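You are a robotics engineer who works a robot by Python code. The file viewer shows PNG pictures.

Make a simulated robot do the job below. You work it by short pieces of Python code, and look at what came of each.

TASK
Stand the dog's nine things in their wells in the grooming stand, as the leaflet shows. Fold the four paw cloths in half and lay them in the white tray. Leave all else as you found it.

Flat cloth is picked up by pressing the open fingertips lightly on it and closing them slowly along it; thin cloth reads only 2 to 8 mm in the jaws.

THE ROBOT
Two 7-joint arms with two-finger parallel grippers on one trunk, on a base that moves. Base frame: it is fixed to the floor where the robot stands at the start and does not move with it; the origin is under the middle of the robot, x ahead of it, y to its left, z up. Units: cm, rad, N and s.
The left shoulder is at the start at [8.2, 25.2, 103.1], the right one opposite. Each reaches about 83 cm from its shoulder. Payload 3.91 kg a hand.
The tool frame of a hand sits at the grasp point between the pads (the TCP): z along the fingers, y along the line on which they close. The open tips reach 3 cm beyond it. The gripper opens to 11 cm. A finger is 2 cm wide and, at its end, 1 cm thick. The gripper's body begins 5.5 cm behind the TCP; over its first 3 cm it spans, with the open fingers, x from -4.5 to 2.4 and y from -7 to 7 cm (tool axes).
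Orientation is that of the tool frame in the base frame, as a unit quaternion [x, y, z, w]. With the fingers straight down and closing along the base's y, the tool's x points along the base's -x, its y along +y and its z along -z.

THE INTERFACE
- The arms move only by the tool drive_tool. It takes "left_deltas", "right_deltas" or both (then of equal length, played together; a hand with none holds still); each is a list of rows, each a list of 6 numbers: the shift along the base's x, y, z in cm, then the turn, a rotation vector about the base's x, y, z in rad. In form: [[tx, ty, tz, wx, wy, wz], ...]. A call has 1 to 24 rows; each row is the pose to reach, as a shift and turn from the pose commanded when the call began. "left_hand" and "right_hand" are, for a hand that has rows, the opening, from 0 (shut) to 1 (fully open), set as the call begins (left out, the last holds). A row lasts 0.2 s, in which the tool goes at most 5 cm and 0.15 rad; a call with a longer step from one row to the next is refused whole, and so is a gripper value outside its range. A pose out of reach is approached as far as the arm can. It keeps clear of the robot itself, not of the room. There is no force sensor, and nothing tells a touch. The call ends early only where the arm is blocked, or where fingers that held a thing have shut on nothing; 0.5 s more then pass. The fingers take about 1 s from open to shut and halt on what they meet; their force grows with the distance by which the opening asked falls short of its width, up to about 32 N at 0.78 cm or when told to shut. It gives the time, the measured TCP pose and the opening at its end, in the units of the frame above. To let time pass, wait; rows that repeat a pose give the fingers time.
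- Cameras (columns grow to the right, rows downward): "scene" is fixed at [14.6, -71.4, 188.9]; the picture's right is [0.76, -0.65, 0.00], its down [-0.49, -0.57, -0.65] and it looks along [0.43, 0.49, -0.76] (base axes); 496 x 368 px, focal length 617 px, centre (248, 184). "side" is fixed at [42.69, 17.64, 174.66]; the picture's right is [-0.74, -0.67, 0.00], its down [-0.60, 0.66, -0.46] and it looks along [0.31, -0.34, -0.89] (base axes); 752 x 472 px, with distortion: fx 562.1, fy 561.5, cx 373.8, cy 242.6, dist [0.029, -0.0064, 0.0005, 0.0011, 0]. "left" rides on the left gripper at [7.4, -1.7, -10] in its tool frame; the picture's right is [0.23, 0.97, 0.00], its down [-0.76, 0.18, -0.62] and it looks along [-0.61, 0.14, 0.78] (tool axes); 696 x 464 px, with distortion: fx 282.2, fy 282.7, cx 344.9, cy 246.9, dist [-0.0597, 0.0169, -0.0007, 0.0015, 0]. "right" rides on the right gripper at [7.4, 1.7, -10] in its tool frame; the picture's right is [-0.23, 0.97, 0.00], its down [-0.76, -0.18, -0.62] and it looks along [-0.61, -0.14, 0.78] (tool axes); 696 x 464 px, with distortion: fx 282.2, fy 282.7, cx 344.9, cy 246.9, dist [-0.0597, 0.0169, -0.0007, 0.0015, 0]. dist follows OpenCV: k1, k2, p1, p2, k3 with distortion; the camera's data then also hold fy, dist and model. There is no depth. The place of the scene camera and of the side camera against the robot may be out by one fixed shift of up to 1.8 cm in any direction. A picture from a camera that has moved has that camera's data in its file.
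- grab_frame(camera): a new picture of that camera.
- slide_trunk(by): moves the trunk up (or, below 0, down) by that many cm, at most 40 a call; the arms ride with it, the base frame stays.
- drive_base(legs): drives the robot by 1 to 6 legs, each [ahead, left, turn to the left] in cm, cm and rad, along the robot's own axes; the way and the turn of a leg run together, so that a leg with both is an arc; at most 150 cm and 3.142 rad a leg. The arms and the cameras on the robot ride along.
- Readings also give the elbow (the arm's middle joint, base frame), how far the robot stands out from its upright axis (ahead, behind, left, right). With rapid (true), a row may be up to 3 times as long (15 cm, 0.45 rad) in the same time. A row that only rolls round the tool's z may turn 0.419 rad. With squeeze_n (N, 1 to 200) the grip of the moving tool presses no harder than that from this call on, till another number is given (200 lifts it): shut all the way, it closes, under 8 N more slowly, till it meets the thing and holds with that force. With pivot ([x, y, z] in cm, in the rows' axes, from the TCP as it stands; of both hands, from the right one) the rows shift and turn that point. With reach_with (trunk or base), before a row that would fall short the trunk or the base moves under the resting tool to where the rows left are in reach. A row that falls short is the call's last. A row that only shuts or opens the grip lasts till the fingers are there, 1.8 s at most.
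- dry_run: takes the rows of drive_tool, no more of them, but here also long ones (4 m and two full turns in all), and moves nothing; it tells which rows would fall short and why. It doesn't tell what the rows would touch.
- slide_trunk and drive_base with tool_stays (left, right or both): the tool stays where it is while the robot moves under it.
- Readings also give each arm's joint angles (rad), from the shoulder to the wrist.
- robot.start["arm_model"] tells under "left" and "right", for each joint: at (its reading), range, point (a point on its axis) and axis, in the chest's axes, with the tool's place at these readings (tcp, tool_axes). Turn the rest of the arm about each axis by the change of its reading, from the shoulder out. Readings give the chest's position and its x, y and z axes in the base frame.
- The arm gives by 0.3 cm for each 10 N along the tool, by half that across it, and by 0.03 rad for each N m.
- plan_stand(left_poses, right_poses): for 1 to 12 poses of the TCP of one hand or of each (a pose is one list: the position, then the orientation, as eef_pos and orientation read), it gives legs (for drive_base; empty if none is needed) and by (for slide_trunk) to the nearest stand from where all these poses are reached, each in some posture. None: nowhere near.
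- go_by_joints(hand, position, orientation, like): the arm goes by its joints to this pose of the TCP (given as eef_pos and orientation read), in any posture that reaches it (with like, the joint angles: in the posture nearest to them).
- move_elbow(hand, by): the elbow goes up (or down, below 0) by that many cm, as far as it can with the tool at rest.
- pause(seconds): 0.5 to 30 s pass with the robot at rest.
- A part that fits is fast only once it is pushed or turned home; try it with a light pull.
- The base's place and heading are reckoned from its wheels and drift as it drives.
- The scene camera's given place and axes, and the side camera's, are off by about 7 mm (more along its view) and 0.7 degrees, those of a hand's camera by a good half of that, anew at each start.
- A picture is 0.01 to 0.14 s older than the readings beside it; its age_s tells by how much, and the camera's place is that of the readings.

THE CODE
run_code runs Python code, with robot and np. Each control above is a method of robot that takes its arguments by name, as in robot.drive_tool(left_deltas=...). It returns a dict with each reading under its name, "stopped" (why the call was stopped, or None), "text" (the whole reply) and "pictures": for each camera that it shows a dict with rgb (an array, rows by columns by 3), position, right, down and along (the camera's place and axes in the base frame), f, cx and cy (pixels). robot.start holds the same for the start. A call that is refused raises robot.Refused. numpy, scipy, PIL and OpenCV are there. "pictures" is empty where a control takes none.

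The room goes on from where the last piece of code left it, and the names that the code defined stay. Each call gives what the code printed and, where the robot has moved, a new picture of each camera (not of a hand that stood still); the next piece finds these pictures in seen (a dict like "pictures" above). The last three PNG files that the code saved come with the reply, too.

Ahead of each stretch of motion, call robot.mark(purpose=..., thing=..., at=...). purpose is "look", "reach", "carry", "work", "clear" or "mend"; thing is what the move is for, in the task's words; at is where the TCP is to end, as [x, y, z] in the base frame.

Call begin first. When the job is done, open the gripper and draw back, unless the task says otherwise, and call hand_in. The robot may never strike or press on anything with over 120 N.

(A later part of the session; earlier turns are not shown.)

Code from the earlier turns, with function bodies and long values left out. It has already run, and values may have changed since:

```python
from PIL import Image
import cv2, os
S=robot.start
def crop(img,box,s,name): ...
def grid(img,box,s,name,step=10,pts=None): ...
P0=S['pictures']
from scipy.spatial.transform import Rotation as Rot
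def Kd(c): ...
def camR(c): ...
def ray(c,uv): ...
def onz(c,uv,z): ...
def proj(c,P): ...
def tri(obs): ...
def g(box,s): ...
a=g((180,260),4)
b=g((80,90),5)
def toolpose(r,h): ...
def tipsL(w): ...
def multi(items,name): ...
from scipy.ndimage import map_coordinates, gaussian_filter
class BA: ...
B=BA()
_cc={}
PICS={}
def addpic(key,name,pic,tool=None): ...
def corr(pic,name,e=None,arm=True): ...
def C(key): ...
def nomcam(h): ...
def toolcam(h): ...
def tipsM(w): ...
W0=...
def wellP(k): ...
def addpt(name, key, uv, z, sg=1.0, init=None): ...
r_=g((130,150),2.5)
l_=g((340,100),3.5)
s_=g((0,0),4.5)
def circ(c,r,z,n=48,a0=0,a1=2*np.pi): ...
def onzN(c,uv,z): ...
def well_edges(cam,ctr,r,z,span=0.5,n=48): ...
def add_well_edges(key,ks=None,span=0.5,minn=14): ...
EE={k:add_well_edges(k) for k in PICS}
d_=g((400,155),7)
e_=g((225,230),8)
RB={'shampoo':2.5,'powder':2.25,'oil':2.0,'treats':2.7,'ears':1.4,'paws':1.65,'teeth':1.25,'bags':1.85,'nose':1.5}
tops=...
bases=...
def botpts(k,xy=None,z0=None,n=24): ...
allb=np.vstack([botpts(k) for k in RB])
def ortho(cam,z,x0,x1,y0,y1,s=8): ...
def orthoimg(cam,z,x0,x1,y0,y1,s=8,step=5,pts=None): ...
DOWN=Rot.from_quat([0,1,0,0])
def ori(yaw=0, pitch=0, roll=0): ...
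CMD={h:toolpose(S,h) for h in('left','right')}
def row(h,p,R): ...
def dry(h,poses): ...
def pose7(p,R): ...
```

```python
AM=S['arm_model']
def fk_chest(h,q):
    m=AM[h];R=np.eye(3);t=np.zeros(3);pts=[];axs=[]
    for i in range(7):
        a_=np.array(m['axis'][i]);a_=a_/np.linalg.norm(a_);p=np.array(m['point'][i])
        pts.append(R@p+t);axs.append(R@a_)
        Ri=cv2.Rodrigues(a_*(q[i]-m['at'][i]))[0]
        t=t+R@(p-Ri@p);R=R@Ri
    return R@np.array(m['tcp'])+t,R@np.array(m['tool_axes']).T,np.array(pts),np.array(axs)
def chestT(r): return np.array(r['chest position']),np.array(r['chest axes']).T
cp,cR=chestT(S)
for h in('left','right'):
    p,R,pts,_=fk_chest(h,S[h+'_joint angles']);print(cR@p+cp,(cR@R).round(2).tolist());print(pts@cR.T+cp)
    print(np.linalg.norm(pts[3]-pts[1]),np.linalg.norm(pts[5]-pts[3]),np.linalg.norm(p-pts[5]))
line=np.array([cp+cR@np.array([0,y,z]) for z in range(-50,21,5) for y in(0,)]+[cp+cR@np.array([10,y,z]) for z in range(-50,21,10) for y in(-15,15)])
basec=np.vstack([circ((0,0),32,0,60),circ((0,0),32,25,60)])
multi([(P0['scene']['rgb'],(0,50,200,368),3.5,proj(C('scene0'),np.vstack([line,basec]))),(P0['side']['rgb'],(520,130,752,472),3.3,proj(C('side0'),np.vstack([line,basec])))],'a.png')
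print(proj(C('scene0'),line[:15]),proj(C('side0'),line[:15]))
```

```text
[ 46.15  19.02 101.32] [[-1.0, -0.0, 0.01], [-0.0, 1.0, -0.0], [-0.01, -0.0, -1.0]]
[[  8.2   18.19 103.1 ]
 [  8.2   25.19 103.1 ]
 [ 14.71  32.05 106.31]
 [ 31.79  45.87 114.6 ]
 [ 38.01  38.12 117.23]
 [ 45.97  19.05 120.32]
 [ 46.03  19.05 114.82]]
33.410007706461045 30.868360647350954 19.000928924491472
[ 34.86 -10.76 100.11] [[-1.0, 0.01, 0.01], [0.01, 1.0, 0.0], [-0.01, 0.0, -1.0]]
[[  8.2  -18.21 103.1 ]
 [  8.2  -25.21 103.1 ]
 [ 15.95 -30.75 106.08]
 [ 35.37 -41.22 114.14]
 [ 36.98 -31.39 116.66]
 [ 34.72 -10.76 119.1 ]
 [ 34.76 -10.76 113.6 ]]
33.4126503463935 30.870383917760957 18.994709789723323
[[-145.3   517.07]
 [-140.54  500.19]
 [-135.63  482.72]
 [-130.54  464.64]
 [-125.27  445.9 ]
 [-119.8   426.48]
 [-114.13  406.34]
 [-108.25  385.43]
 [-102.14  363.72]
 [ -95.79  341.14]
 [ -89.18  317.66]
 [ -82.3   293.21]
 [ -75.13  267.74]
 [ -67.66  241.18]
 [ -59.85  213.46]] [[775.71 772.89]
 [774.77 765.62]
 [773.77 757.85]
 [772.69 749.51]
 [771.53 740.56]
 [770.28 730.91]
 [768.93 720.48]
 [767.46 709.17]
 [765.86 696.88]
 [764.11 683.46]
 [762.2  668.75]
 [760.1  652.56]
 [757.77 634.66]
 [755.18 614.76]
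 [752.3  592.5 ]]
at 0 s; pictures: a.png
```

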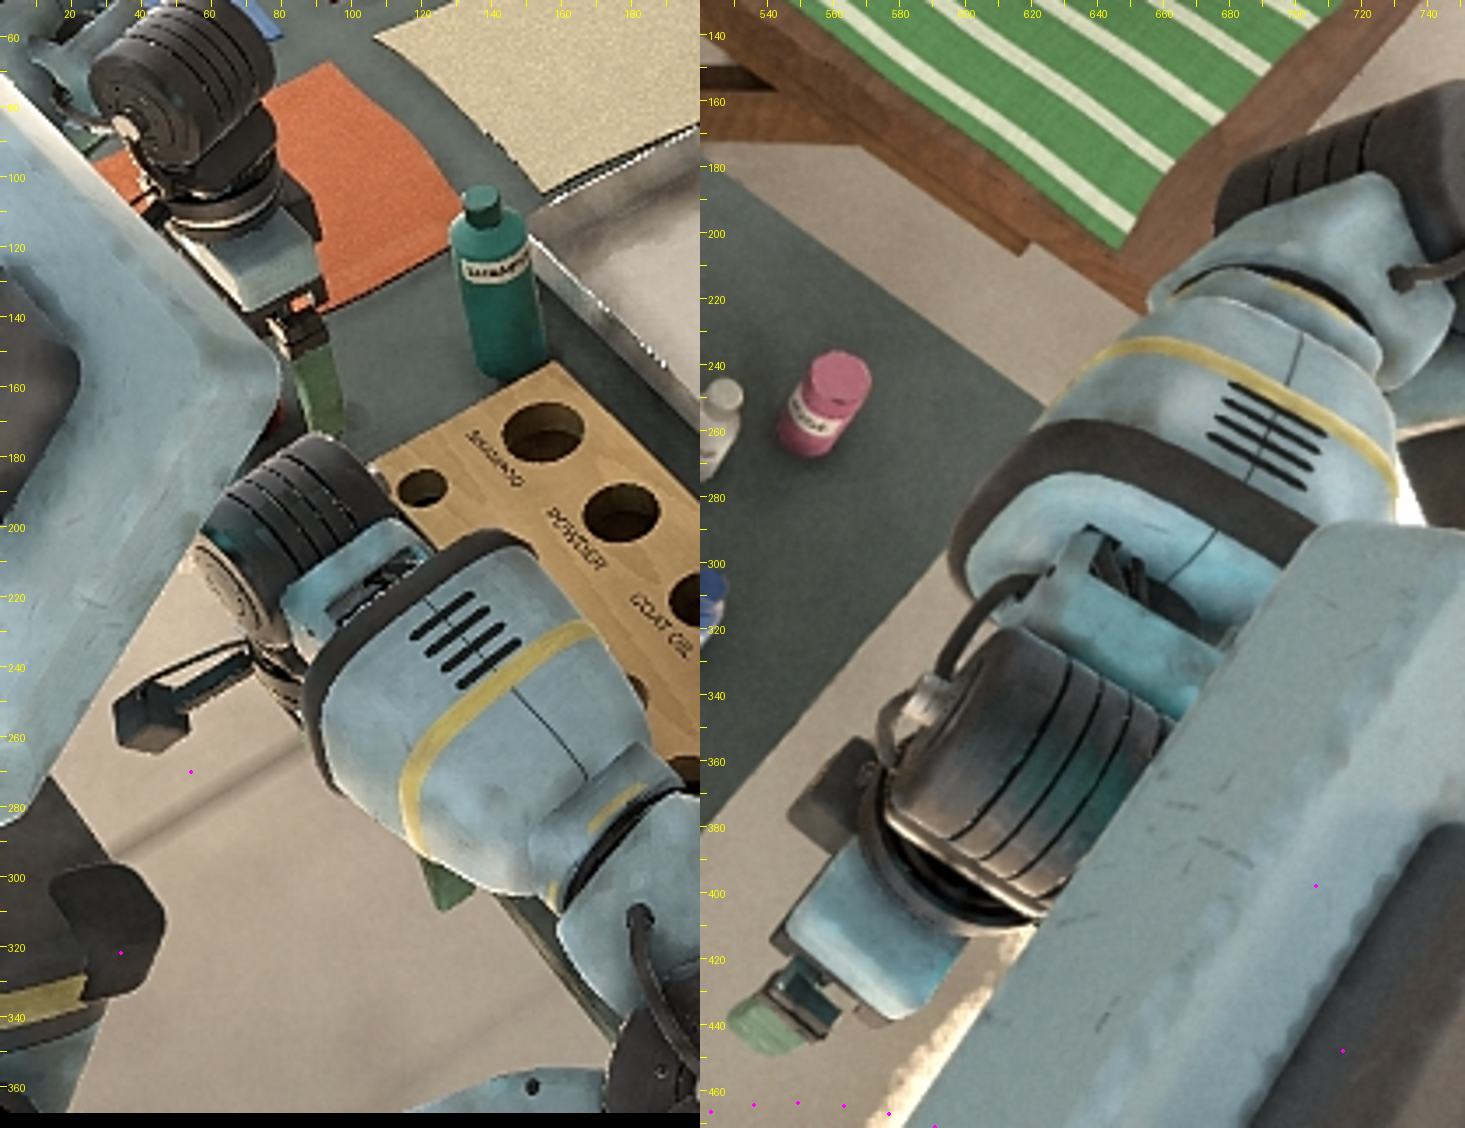

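```python
def ony(c,uv,y):
    o,v=ray(c,uv);return o+v*(y-o[1])/v[1]
for uv in [(15,272),(30,295),(47,312),(30,335),(20,367),(79,160),(5,282)]: print(uv,[ony(C('scene0'),uv,y).round(1).tolist() for y in(-12,0,12)])
Lp=[(65,26.5,100),(65,26.5,91),(60.8,15.5,97),(47.8,33.6,88),(60,-11,97),(60,-11,89)]
Rp=[(54.7,-24.6,89),(60.5,6.6,98),(71.7,-28.5,100),(71.7,-28.5,89),(60.2,-2.2,97),(52.2,16.7,95),(52.2,16.7,89),(66.6,-43,87),(47,-22.7,88)]
print(robot.plan_stand(left_poses=[pose7(p,ori()) for p in Lp])['text'])
print(robot.plan_stand(right_poses=[pose7(p,ori()) for p in Rp])['text'])
for pit in(30,45,60,75,90):
    print(pit,robot.plan_stand(left_poses=[pose7((107.5,37,87),ori(0,pit))])['text'])
for z in(83,):
  for x in(30,25,20,15,10,5,0):
    r=robot.dry_run(right_deltas=[row('right',(35,-10,90),ori()),row('right',(35,0,75),ori()),row('right',(x,0,75),ori())]);print(x,r['text'][:160])
```

```text
(15, 272) [[21.6, -12.0, 115.6], [22.9, 0.0, 100.5], [24.2, 12.0, 85.3]]
(30, 295) [[22.0, -12.0, 109.0], [23.3, 0.0, 92.5], [24.7, 12.0, 76.0]]
(47, 312) [[23.0, -12.0, 102.7], [24.6, 0.0, 84.9], [26.2, 12.0, 67.0]]
(30, 335) [[19.2, -12.0, 99.9], [20.0, 0.0, 81.5], [20.8, 12.0, 63.0]]
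(20, 367) [[15.5, -12.0, 93.5], [15.6, 0.0, 73.8], [15.6, 12.0, 54.1]]
(79, 160) [[35.3, -12.0, 129.2], [39.4, 0.0, 116.8], [43.5, 12.0, 104.4]]
(5, 282) [[19.8, -12.0, 114.9], [20.8, 0.0, 99.6], [21.7, 12.0, 84.2]]
legs: [[15.0, -7.5, 0.0]]
by: 0.0
legs: [[15.0, 0.0, 0.0]]
by: 10.0
30 legs: [[30.0, 15.0, 0.0], [0.0, 0.0, -0.524]]
by: 10.0
45 legs: [[30.0, 7.5, 0.0], [0.0, 0.0, -0.262]]
by: 0.0
60 legs: [[30.0, 0.0, 0.0], [0.0, 0.0, -0.262]]
by: 0.0
75 legs: [[22.5, 7.5, 0.0], [0.0, 0.0, -0.262]]
by: -10.0
90 legs: [[22.5, 7.5, 0.0], [0.0, 0.0, -0.262]]
by: -10.0
30 every row is in reach
25 every row is in reach
20 every row is in reach
15 right hand would fall short: row 3 (row 3: the arm would meet the robot's body; short by 3.9 cm and 0.0 rad; the last pose is in reach with the trunk moved by 1
10 right hand would fall short: row 3 (row 3: the arm would meet the robot's body; short by 8.9 cm and 0.0 rad; no clear posture reaches the last pose from here; i
5 right hand would fall short: row 3 (row 3: the arm would meet the robot's body; short by 13.9 cm and 0.0 rad; no clear posture reaches the last pose from here; 
0 right hand would fall short: row 3 (row 3: the arm would meet the robot's body; short by 18.9 cm and 0.0 rad; no clear posture reaches the last pose from here;
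at 0 s; pictures: scene, side
```

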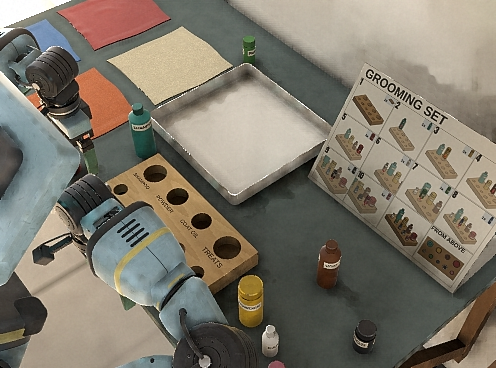

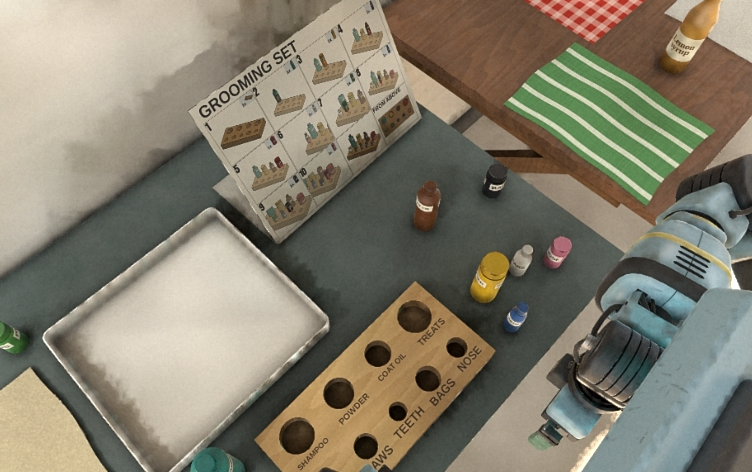

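```python
import re
for yaw,pit in((90,0),(45,-30),(0,-45)):
  for z in(40,50,60,70,78,85):
    for y in (-3,):
        R=ori(yaw,0) if pit==0 else Rot.from_euler('y',-pit,degrees=True)*ori(yaw)
        r=robot.dry_run(right_deltas=[row('right',(35,-15,90),ori(yaw/2)),row('right',(33,y,z),R),row('right',(-10,y,z),R)]);t=r['text']
        m=re.search(r'\(row (\d): ([^;]*); short by ([\d.]+)',t);print(yaw,pit,z,(m.group(1),m.group(2),round(float(m.group(3))-10,1)) if m else t)
```

```text
90 0 40 ('3', "the arm would meet the robot's body", 21.5)
90 0 50 ('3', "the arm would meet the robot's body", 17.3)
90 0 60 ('3', "the arm would meet the robot's body", 8.4)
90 0 70 ('3', "the arm would meet the robot's body", 14.9)
90 0 78 ('3', "the arm would meet the robot's body", 20.2)
90 0 85 ('3', "the arm would meet the robot's body", 24.8)
45 -30 40 ('3', "the arm would meet the robot's body", 14.8)
45 -30 50 ('3', "the arm would meet the robot's body", 14.9)
45 -30 60 ('3', "the arm would meet the robot's body", 4.3)
45 -30 70 ('3', "the arm would meet the robot's body", 9.6)
45 -30 78 ('3', "the arm would meet the robot's body", 14.8)
45 -30 85 ('3', "the arm would meet the robot's body", 19.3)
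0 -45 40 ('2', 'the arm is stretched', -7.9)
0 -45 50 ('3', "the arm would meet the robot's body", 17.8)
0 -45 60 ('3', "the arm would meet the robot's body", 6.1)
0 -45 70 ('3', "the arm would meet the robot's body", 7.0)
0 -45 78 ('3', "the arm would meet the robot's body", 12.2)
0 -45 85 ('3', "the arm would meet the robot's body", 16.9)
at 0 s; pictures: scene, side
```

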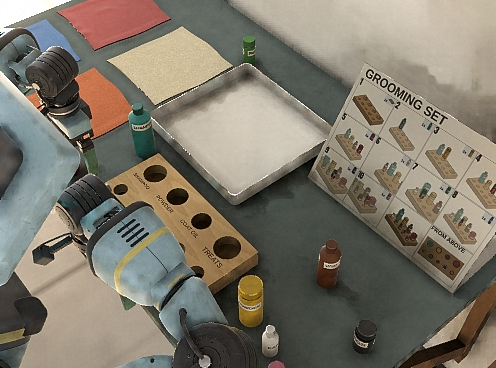

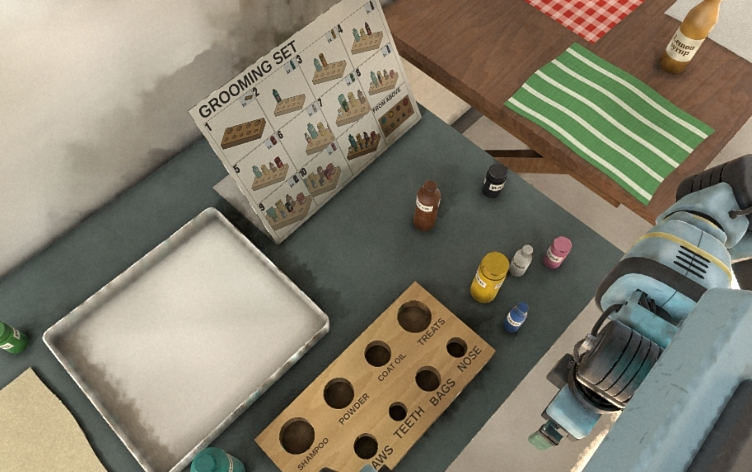

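```python
def show(r):
    print({k:r[k] for k in r if k not in('pictures','text','chest axes') and 'elbow' not in k})
robot.mark(purpose='reach',thing='shampoo',at=[62,18,111])
r=robot.slide_trunk(by=10);show(r);print(r['chest axes'])
r=robot.drive_base(legs=[[16,-2,0]]);show(r)
LAST=r
```

```text
{'stopped': None, 't': 1.9, 'left_eef_pos': [46.21, 19.08, 111.2], 'left_orientation': [-0.002, 1.0, -0.001, 0.002], 'left_width': 11.0, 'left_joint angles': [2.149, 0.679, -1.148, 1.836, -1.36, 2.009, -1.916], 'right_eef_pos': [34.9, -10.71, 110.01], 'right_orientation': [0.003, 1.0, 0.001, 0.002], 'right_width': 11.0, 'right_joint angles': [2.215, 0.534, -1.176, 2.154, 1.96, -1.878, 1.714], 'trunk travel left (down, up)': [-39.2, 12.3], 'robot x, y, heading': [0.22, 0.69, 0.006], 'stands out': [51.0, 29.0, 51.0, 47.0], 'chest position': [4.85, 0.02, 113.57]}
[[0.8855, 0.0, -0.4647], [0.0, 1.0, -0.0001], [0.4647, 0.0001, 0.8855]]
{'stopped': None, 't': 3.6, 'left_eef_pos': [62.01, 16.86, 111.26], 'left_orientation': [-0.001, 1.0, -0.001, 0.003], 'left_width': 11.0, 'left_joint angles': [2.152, 0.677, -1.147, 1.836, -1.358, 2.009, -1.916], 'right_eef_pos': [50.64, -12.88, 110.08], 'right_orientation': [0.003, 1.0, 0.001, 0.002], 'right_width': 11.0, 'right_joint angles': [2.217, 0.534, -1.176, 2.152, 1.962, -1.878, 1.712], 'trunk travel left (down, up)': [-39.0, 12.4], 'robot x, y, heading': [15.88, -1.88, -0.003], 'stands out': [51.0, 29.0, 51.0, 47.0], 'chest position': [20.6, -2.11, 113.55]}
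at 4 s; pictures: scene, right, left, side
```

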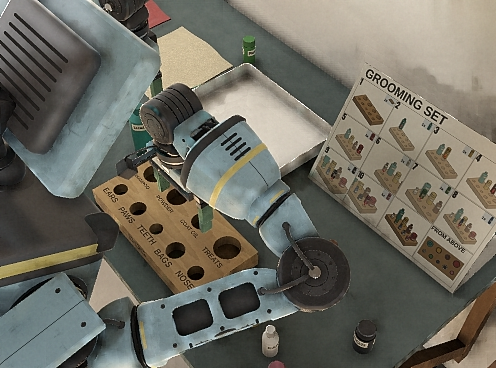

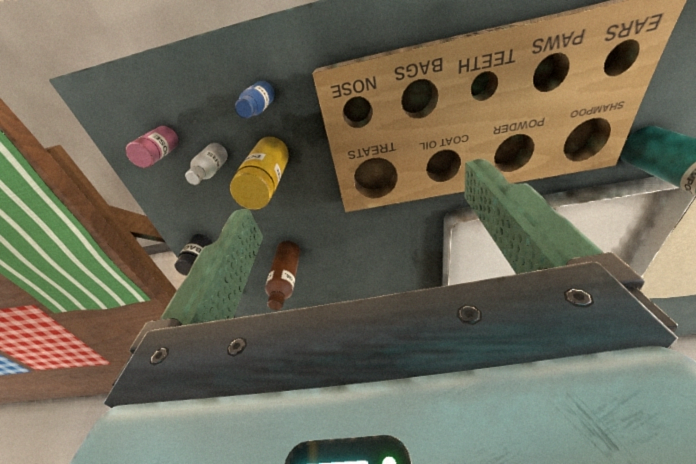

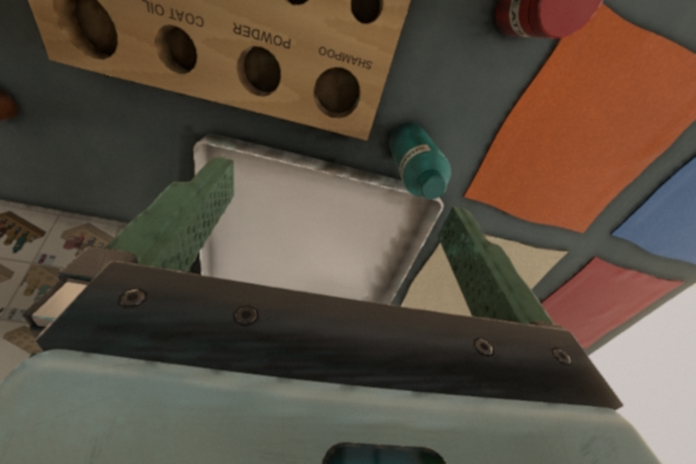

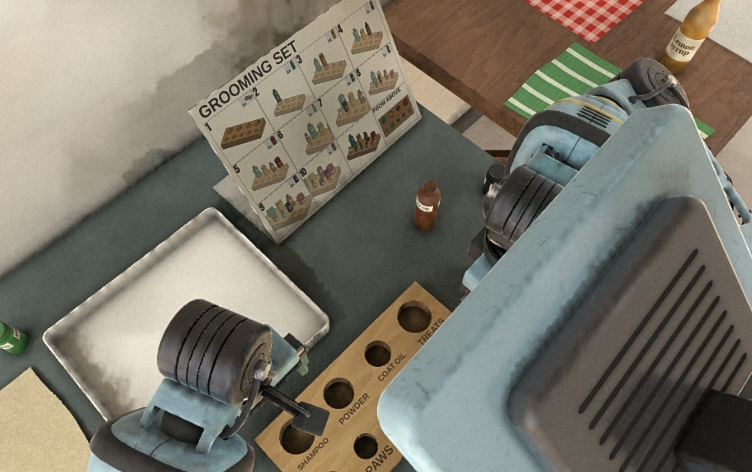

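```python
ST={'cur':0,'ctr':{0:np.zeros(3)}}
def newstand(r,sg=(0.6,0.6,0.01)):
    n=ST['cur']+1;prev=B.p.get(f'base{n-1}',np.zeros(3));ST['cur']=n;ST['ctr'][n]=np.r_[r['robot x, y, heading'][:2],0];B.add(f'base{n}',prev.copy(),sg)
def baseT(st):
    if st==0: return np.eye(3),np.zeros(3)
    d=B.p[f'base{st}'];c_,s_2=np.cos(d[2]),np.sin(d[2]);R=np.array([[c_,-s_2,0],[s_2,c_,0],[0,0,1]]);c0=ST['ctr'][st]
    return R,c0+np.r_[d[:2],0]-R@c0
def addpic(key,name,pic,tool=None):
    PICS[key]=dict(name=name,pic=pic,tool=tool,st=ST['cur'])
    if name in('left','right'): B.add('e_'+key,np.zeros(6),[0.15]*3+[0.004]*3)
def C(key):
    if key not in _cc:
        q=PICS[key];c=corr(q['pic'],q['name'],B.p.get('e_'+key))
        if q['name'] in('left','right') and q.get('st',0):
            R,t=baseT(q['st']);c.update(position=R@c['position']+t,right=R@c['right'],down=R@c['down'],along=R@c['along'])
        _cc[key]=c
    return _cc[key]
newstand(r)
for h in('left','right'): addpic(h+'1',h,seen[h],toolpose(r,h))
addpic('scene1','scene',seen['scene'])
for it in range(2):
    EE={k:add_well_edges(k,span=0.8 if it==0 else 0.4) for k in('left1','right1','scene1')}
    B.solve(free=['base1','e_left1','e_right1'] if it==0 else None)
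for n in B.p:
    if n[:2] in('ba','e_','zs','zt','ar','w_','ca'): print(n,B.p[n].round(3).tolist(),B.sd[n])
allb=np.vstack([botpts(k) for k in RB])
multi([(seen['right']['rgb'],(110,60,320,320),5,proj(C('right1'),allb))],'a.png')
multi([(seen['left']['rgb'],(300,0,620,220),4,np.vstack([proj(C('left1'),allb),EE['left1']]))],'b.png')
```

```text
cost 192.7 n 2265 {'c_nr@right0': 2.1, 'we_paws@scene0': 1.4, 'we_treats@left1': 2.5}
cost 137.0 n 2402 {'c_nr@right0': 2.2, 'we_paws@scene0': 1.6}
cam_scene [-0.016, -1.581, 0.786, -0.006, 0.004, -0.009] [0.48 0.41 0.71 0.   0.   0.  ]
cam_side [-0.44, -0.156, -0.335, -0.005, -0.004, -0.0] [0.43 0.47 0.42 0.   0.   0.  ]
cam_left [-0.021, 0.219, 0.206, -0.005, -0.002, -0.006] [0.05 0.09 0.16 0.   0.   0.  ]
arm_left [-0.088, -0.192, 0.01] [0.16 0.17 0.16]
cam_right [-0.483, 0.158, 0.008, -0.003, 0.001, 0.003] [0.06 0.09 0.16 0.   0.   0.  ]
arm_right [0.051, 0.152, -0.028] [0.16 0.17 0.16]
e_right0 [-0.012, 0.006, 0.024, 0.001, 0.001, 0.002] [0.11 0.11 0.1  0.   0.   0.  ]
e_left0 [0.006, -0.028, 0.038, 0.001, 0.002, -0.001] [0.11 0.11 0.1  0.   0.   0.  ]
zs [85.329] [0.31]
zt [81.109] [0.35]
w_shampoo [60.697, 15.529, 2.664] [0.27 0.2  0.02]
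w_powder [60.424, 6.644, 2.422] [0.26 0.18 0.02]
w_oil [60.147, -2.231, 2.178] [0.26 0.18 0.02]
w_treats [59.859, -11.113, 2.873] [0.27 0.2  0.02]
w_ears [52.131, 16.697, 1.589] [0.23 0.2  0.01]
w_paws [51.917, 9.609, 1.839] [0.23 0.18 0.02]
w_teeth [51.693, 2.494, 1.447] [0.23 0.17 0.01]
w_bags [51.466, -4.605, 2.036] [0.23 0.18 0.02]
w_nose [51.264, -11.704, 1.694] [0.23 0.2  0.01]
base1 [-0.191, 0.171, -0.001] [0.19 0.19 0.  ]
e_left1 [-0.06, -0.065, -0.054, -0.0, 0.001, -0.001] [0.13 0.13 0.11 0.   0.   0.  ]
e_right1 [0.048, 0.076, -0.053, -0.0, 0.001, 0.0] [0.13 0.13 0.11 0.   0.   0.  ]
at 4 s; pictures: a.png, b.png
```

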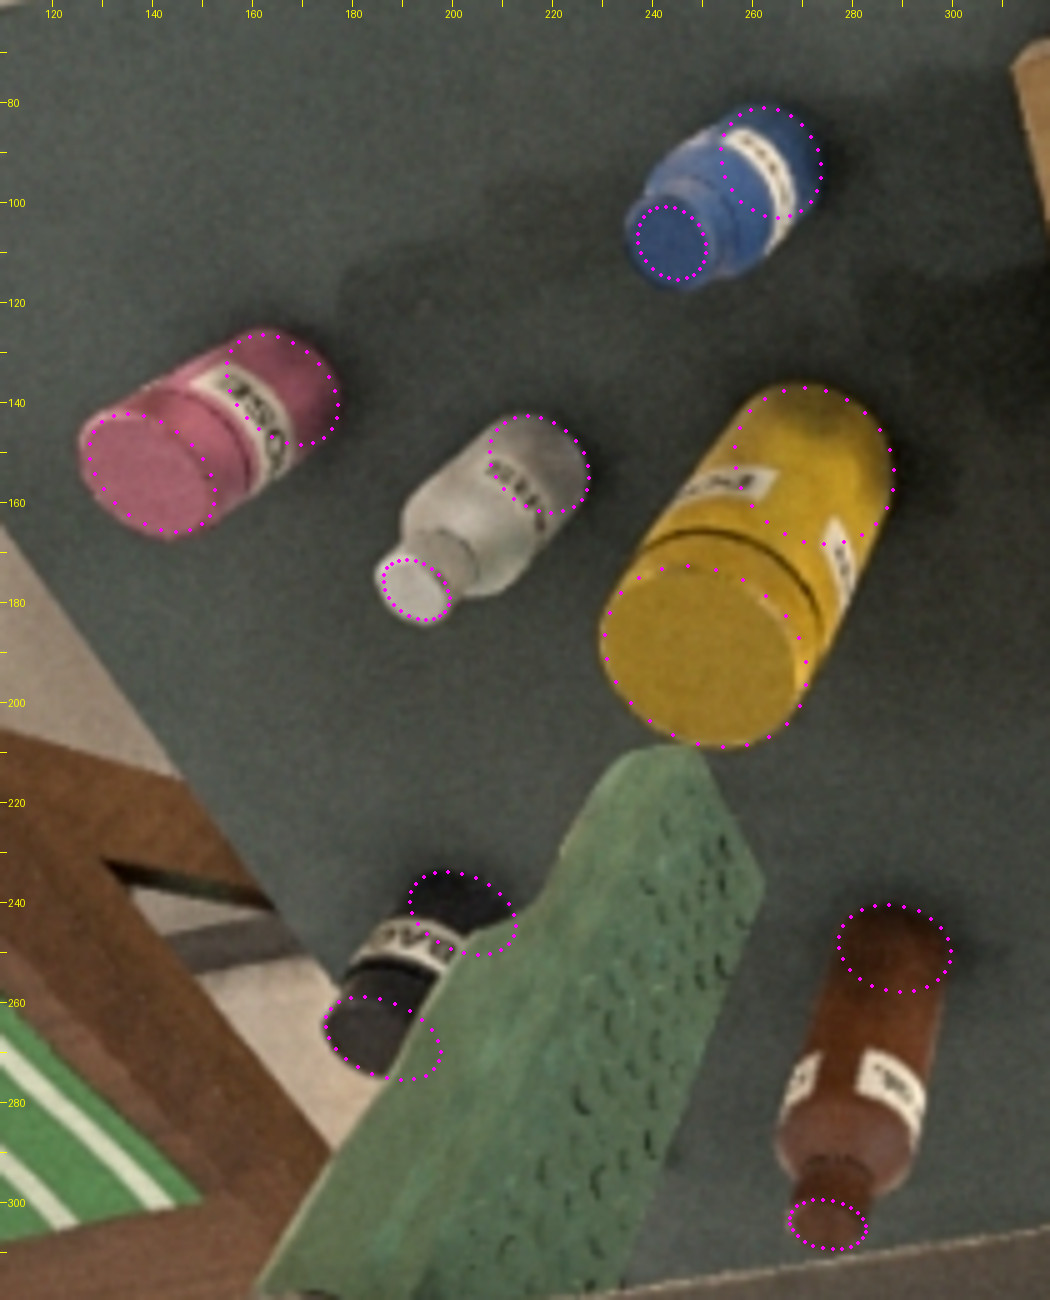

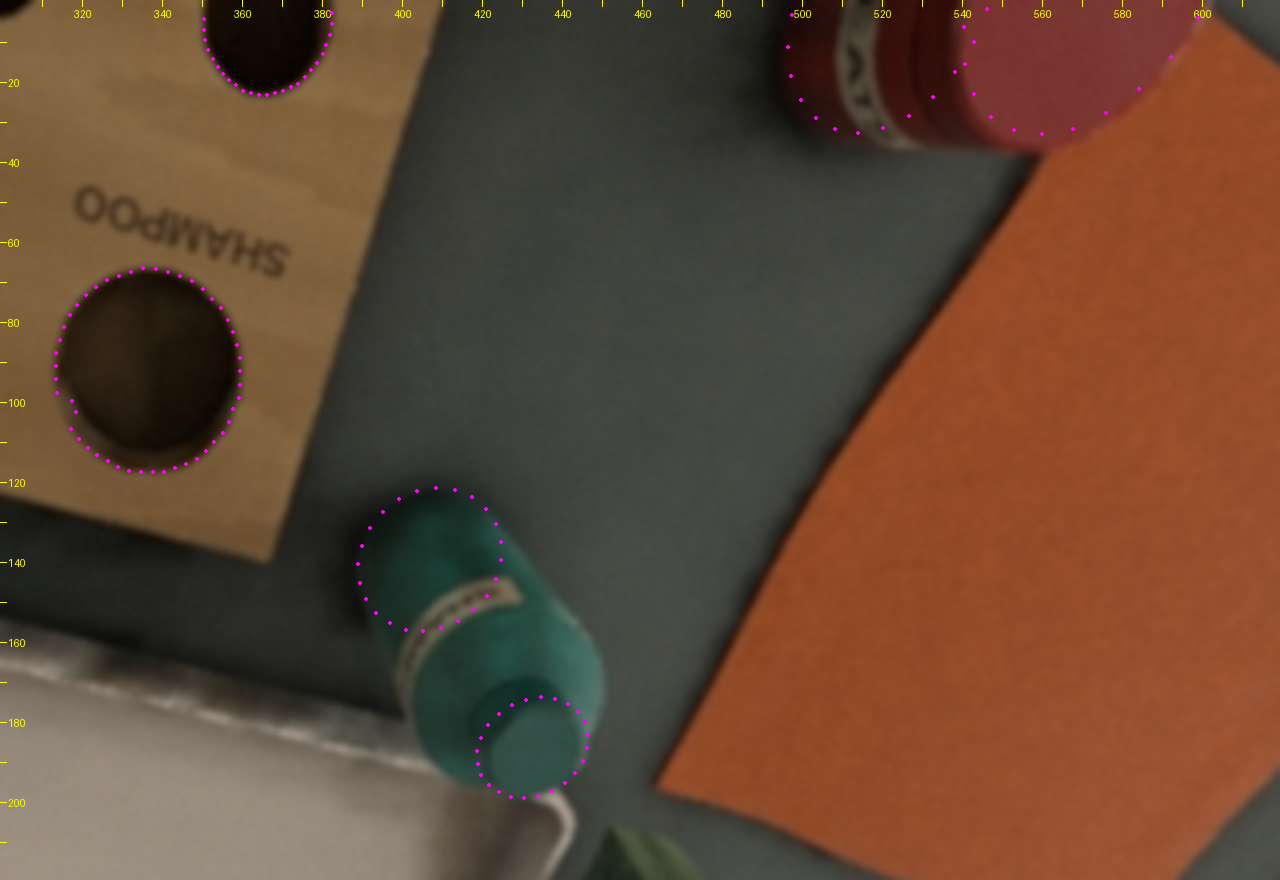

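```python
from scipy.spatial.transform import Slerp
def addtop(k,key,uv,sg=1.2): B.res[f'bt_{k}@{key}']=(lambda:(proj(C(key),B.p['b_'+k]+[0,0,B.p['zt'][0]])[0]-uv)/sg)
def addrim(k,key,uvs,top,r,sg=0.08): B.res[f'br{top}_{k}@{key}']=(lambda:(np.linalg.norm(onzN(C(key),uvs,B.p['zt'][0]+top*B.p['b_'+k][2])[:,:2]-B.p['b_'+k][:2],axis=1)-r)/sg)
f_=g((110,60),5);h_=g((300,0),4)
addtop('shampoo','left1',h_(536,750))
for k,uv in dict(teeth=(666,246),nose=(146,475),ears=(413,593),powder=(700,660),oil=(826,1225)).items(): addtop(k,'right1',f_(*uv))
addrim('treats','left1',[h_(1030,150),h_(962,85),h_(1150,95)],1,2.62);addrim('treats','left1',[h_(860,147),h_(785,60)],0,2.7)
B.solve()
for k in RB: print(k,B.p['b_'+k])
def told(h,P,key=None):
    R,t=baseT(ST['cur']);p=R.T@(np.array(P,float)-t)-B.p['arm_'+h]
    return p-(B.p['e_'+key][:3] if key else 0)
def sync(r,hands=('left','right')):
    for h in hands: CMD[h]=toolpose(r,h)
sync(LAST)
def mkpath(p0,R0,wps,blend=4.0):
    # wps: (pos,Rot or None,speed cm/row); returns dense poses and their times in rows
    P=[np.array(p0,float)];Rs=[R0];V=[]
    for w in wps: P.append(np.array(w[0],float));Rs.append(w[1] if w[1] is not None else Rs[-1]);V.append(w[2] if len(w)>2 else 4.2)
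    n=len(P)-1;L=[np.linalg.norm(P[i+1]-P[i]) for i in range(n)];sl=Slerp(np.arange(n+1),Rot.concatenate(Rs))
    u=np.linspace(0,n,n*200+1);Q=np.array([np.interp(u,np.arange(n+1),[p[j] for p in P]) for j in range(3)]).T
    for i in range(1,n):
        bl=blend[i-1] if np.ndim(blend) else blend
        if min(L[i-1],L[i])<1e-6 or bl<=0: continue
        a0=min(bl/L[i-1],0.5 if i>1 else 0.8);a1=min(bl/L[i],0.5 if i<n-1 else 0.8)
        A=P[i]+(P[i-1]-P[i])*a0;Bq=P[i]+(P[i+1]-P[i])*a1;m=(u>=i-a0)&(u<=i+a1)
        t=np.where(u[m]<i,0.5*(u[m]-i+a0)/a0,0.5+0.5*(u[m]-i)/a1)[:,None];Q[m]=(1-t)**2*A+2*t*(1-t)*P[i]+t*t*Bq
    RR=sl(u);ds=np.linalg.norm(np.diff(Q,axis=0),axis=1);da=(RR[1:]*RR[:-1].inv()).magnitude()
    ds=np.maximum(np.maximum(ds,da*4.2/0.13),1e-6);v=np.array([V[min(int(x),n-1)] for x in(u[:-1]+u[1:])/2],float)
    acc=1.6;v=np.r_[0.5,np.minimum(v[:-1],v[1:]),0.3]
    for i in range(1,len(v)): v[i]=min(v[i],np.sqrt(v[i-1]**2+2*acc*ds[i-1]))
    for i in range(len(v)-2,-1,-1): v[i]=min(v[i],np.sqrt(v[i+1]**2+2*acc*ds[i]))
    T=np.r_[0,np.cumsum(ds/((v[:-1]+v[1:])/2))];return Q,RR,T
def sample(pa,N):
    Q,RR,T=pa;t=np.linspace(0,T[-1],N+1)[1:];ix=np.interp(t,T,np.arange(len(T)));sl=Slerp(np.arange(len(T)),RR)
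    return [(np.array([np.interp(x,np.arange(len(T)),Q[:,j]) for j in range(3)]),sl(x)) for x in ix]
def play(poses,grips={},check=True,test=False,**kw):
    global LAST
    N=len(next(iter(poses.values())));nch=int(np.ceil(N/24));sz=int(np.ceil(N/nch))
    if check or test:
        st=int(np.ceil(N/24));idx=sorted(set(range(N-1,-1,-st)))
        d=robot.dry_run(**{h+'_deltas':[row(h,*poses[h][i]) for i in idx] for h in poses})['text']
        if test: print(N,'rows:',d);return
        if 'every row is in reach' not in d or 'fall short' in d: print('NOT MOVED:',N,d);raise RuntimeError('dry run')
    for c0 in range(0,N,sz):
        a_={h+'_deltas':[row(h,*x) for x in poses[h][c0:c0+sz]] for h in poses}
        if c0==0: a_.update({h+'_hand':float(np.clip(w/11,0,1)) for h,w in grips.items()})
        r=robot.drive_tool(**a_,**kw);LAST=r
        for h in poses: CMD[h]=poses[h][c0:c0+sz][-1]
        if r['stopped']: print('STOPPED',r['stopped']);sync(r,list(poses));break
    for h in poses:
        p,R=toolpose(r,h);print(h,'t',r['t'],'at',p,'err',p-CMD[h][0],np.degrees((R*CMD[h][1].inv()).as_rotvec()),'w',r[h+'_width'],'q',r[h+'_joint angles'])
    if r['stopped']: raise RuntimeError('stopped')
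    return r
def move(left=None,right=None,lw=None,rw=None,blend=4.0,**kw):
    pa={h:mkpath(*CMD[h],w,blend) for h,w in(('left',left),('right',right)) if w}
    N=max(1,int(np.ceil(max(p[2][-1] for p in pa.values()))))
    return play({h:sample(p,N) for h,p in pa.items()},{h:w for h,w in(('left',lw),('right',rw)) if w is not None},**kw)
def grip(lw=None,rw=None,n=1,**kw):
    gs={h:w for h,w in(('left',lw),('right',rw)) if w is not None}
    return play({h:[CMD[h]]*n for h in gs},gs,check=False,**kw)
ZT=B.p['zt'][0]
def above(h,k,z,key=None): return told(h,np.r_[B.p['b_'+k][:2],z],key)
def overwell(h,k,z,key=None): return told(h,np.r_[B.p['w_'+k][:2],z],key)
G=above('left','shampoo',91.3,'left1');print(G)
robot.mark(purpose='reach',thing='shampoo',at=G.tolist())
r=move(left=[(G+[0,0,11],ori()),(G,None,2.5)],lw=8)
```

```text
cost 140.4 n 2419 {'c_nr@right0': 2.2, 'we_paws@scene0': 1.6}
shampoo [64.94 26.42 14.51]
powder [ 54.63 -24.49  11.58]
oil [ 71.59 -28.36  12.6 ]
treats [47.96 33.68  8.62]
ears [ 52.63 -32.06   8.29]
paws [107.27  36.85   7.01]
teeth [ 47.1  -22.64   8.65]
bags [ 66.51 -42.82   6.58]
nose [ 48.9  -38.09   6.34]
[65.3  26.58 91.35]
left t 6.0 at [65.24 26.59 91.32] err [-0.06  0.01 -0.03] [ 0.   -0.11  0.  ] w 7.99 q [1.969, 0.969, -1.524, 1.868, -1.628, 1.56, -2.243]
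at 6 s; pictures: scene, left, side
```

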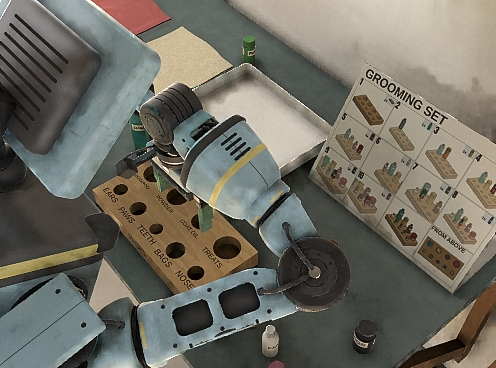

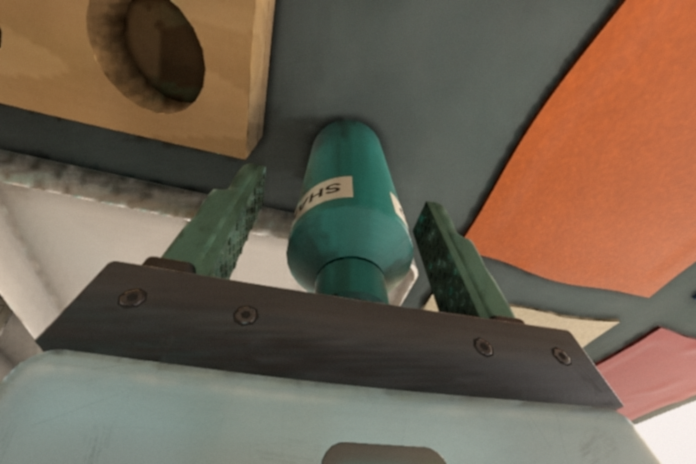

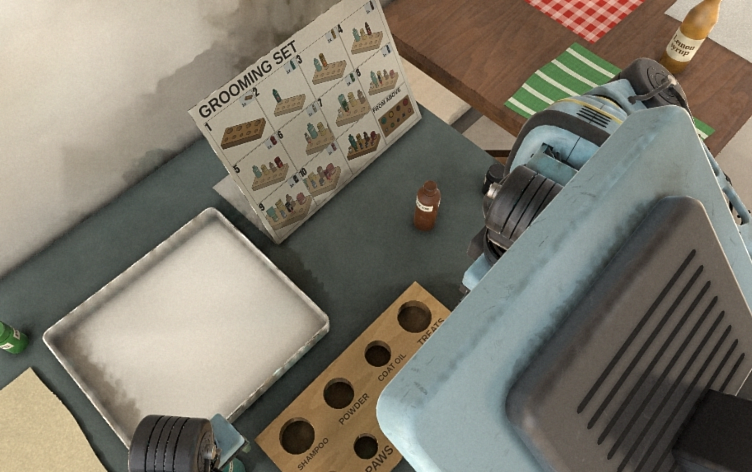

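```python
addpic('left2','left',seen['left'],toolpose(r,'left'))
E=add_well_edges('left2');B.solve(free=['e_left2']);print(B.p['e_left2'])
def cylpts(k,xy,z0,hs,n=36): return np.vstack([circ(xy,RB[k],z0+hh,n) for hh in hs])
pts=np.vstack([proj(C('left2'),cylpts('shampoo',B.p['b_shampoo'],ZT,[0,5,11.3])),proj(toolcam('left'),tipsM(7.99)),E])
grid(seen['left']['rgb'],(70,0,470,320),3.6,'a.png',pts=pts)
grid(seen['left']['rgb'],(220,100,460,310),6,'b.png',pts=pts)
```

```text
cost 133.9 n 2324 {'c_nr@right0': 2.2, 'we_paws@scene0': 1.6}
[-0.08 -0.27  0.01 -0.    0.   -0.  ]
at 6 s; pictures: a.png, b.png
```

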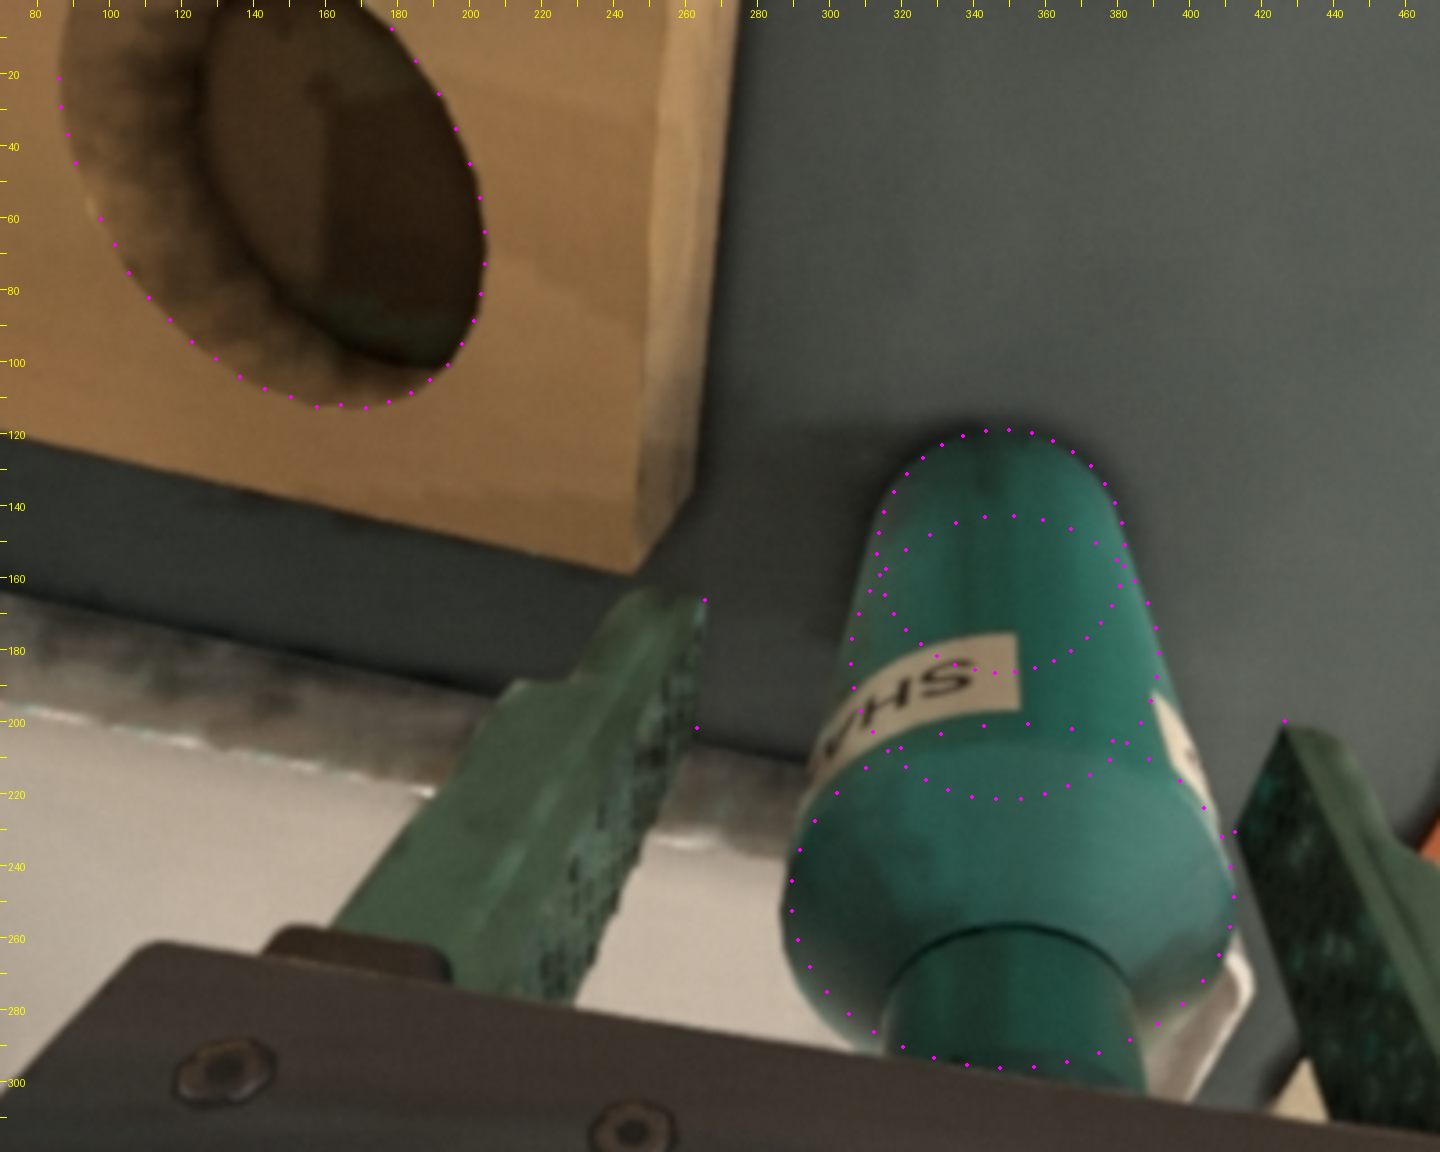

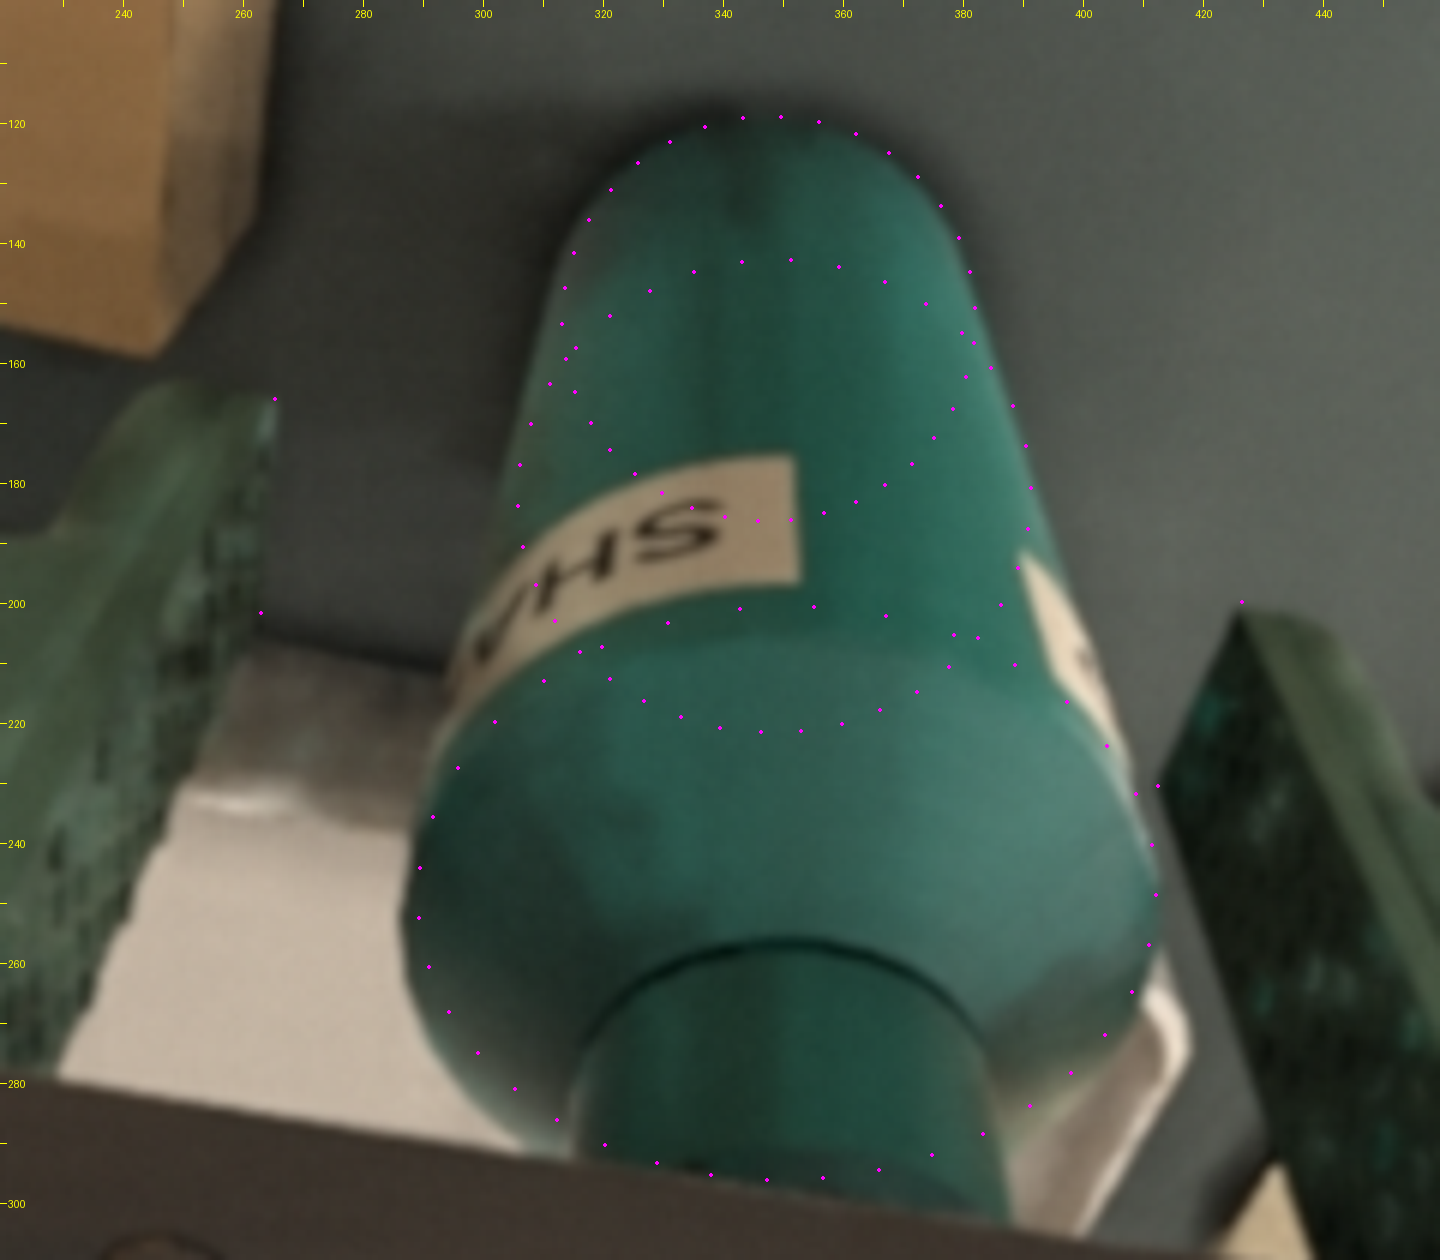

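```python
r=grip(lw=0,squeeze_n=12)
HOLD={'left':dict(k='shampoo',dz=91.3-ZT)}
T=overwell('left','shampoo',B.p['zs'][0]+HOLD['left']['dz']+1.2)+[0.05,0.15,0]
robot.mark(purpose='carry',thing='shampoo',at=(T-[0,0,4.2]).tolist())
p=CMD['left'][0]
r=move(left=[(np.r_[p[:2],T[2]+1.5],None,3),(T+[0,0,1.5],None),(T,None,2)],blend=[2.5,2])
```

```text
left t 8.7 at [65.22 26.6  91.38] err [-0.08  0.02  0.03] [0.11 0.   0.11] w 5.08 q [1.969, 0.967, -1.522, 1.866, -1.627, 1.566, -2.241]
left t 10.6 at [60.88 15.69 96.75] err [-0.09 -0.04  0.02] [ 0.    0.11 -0.23] w 5.08 q [2.049, 0.761, -1.47, 2.012, -1.529, 1.663, -1.888]
at 11 s; pictures: scene, left, side
```

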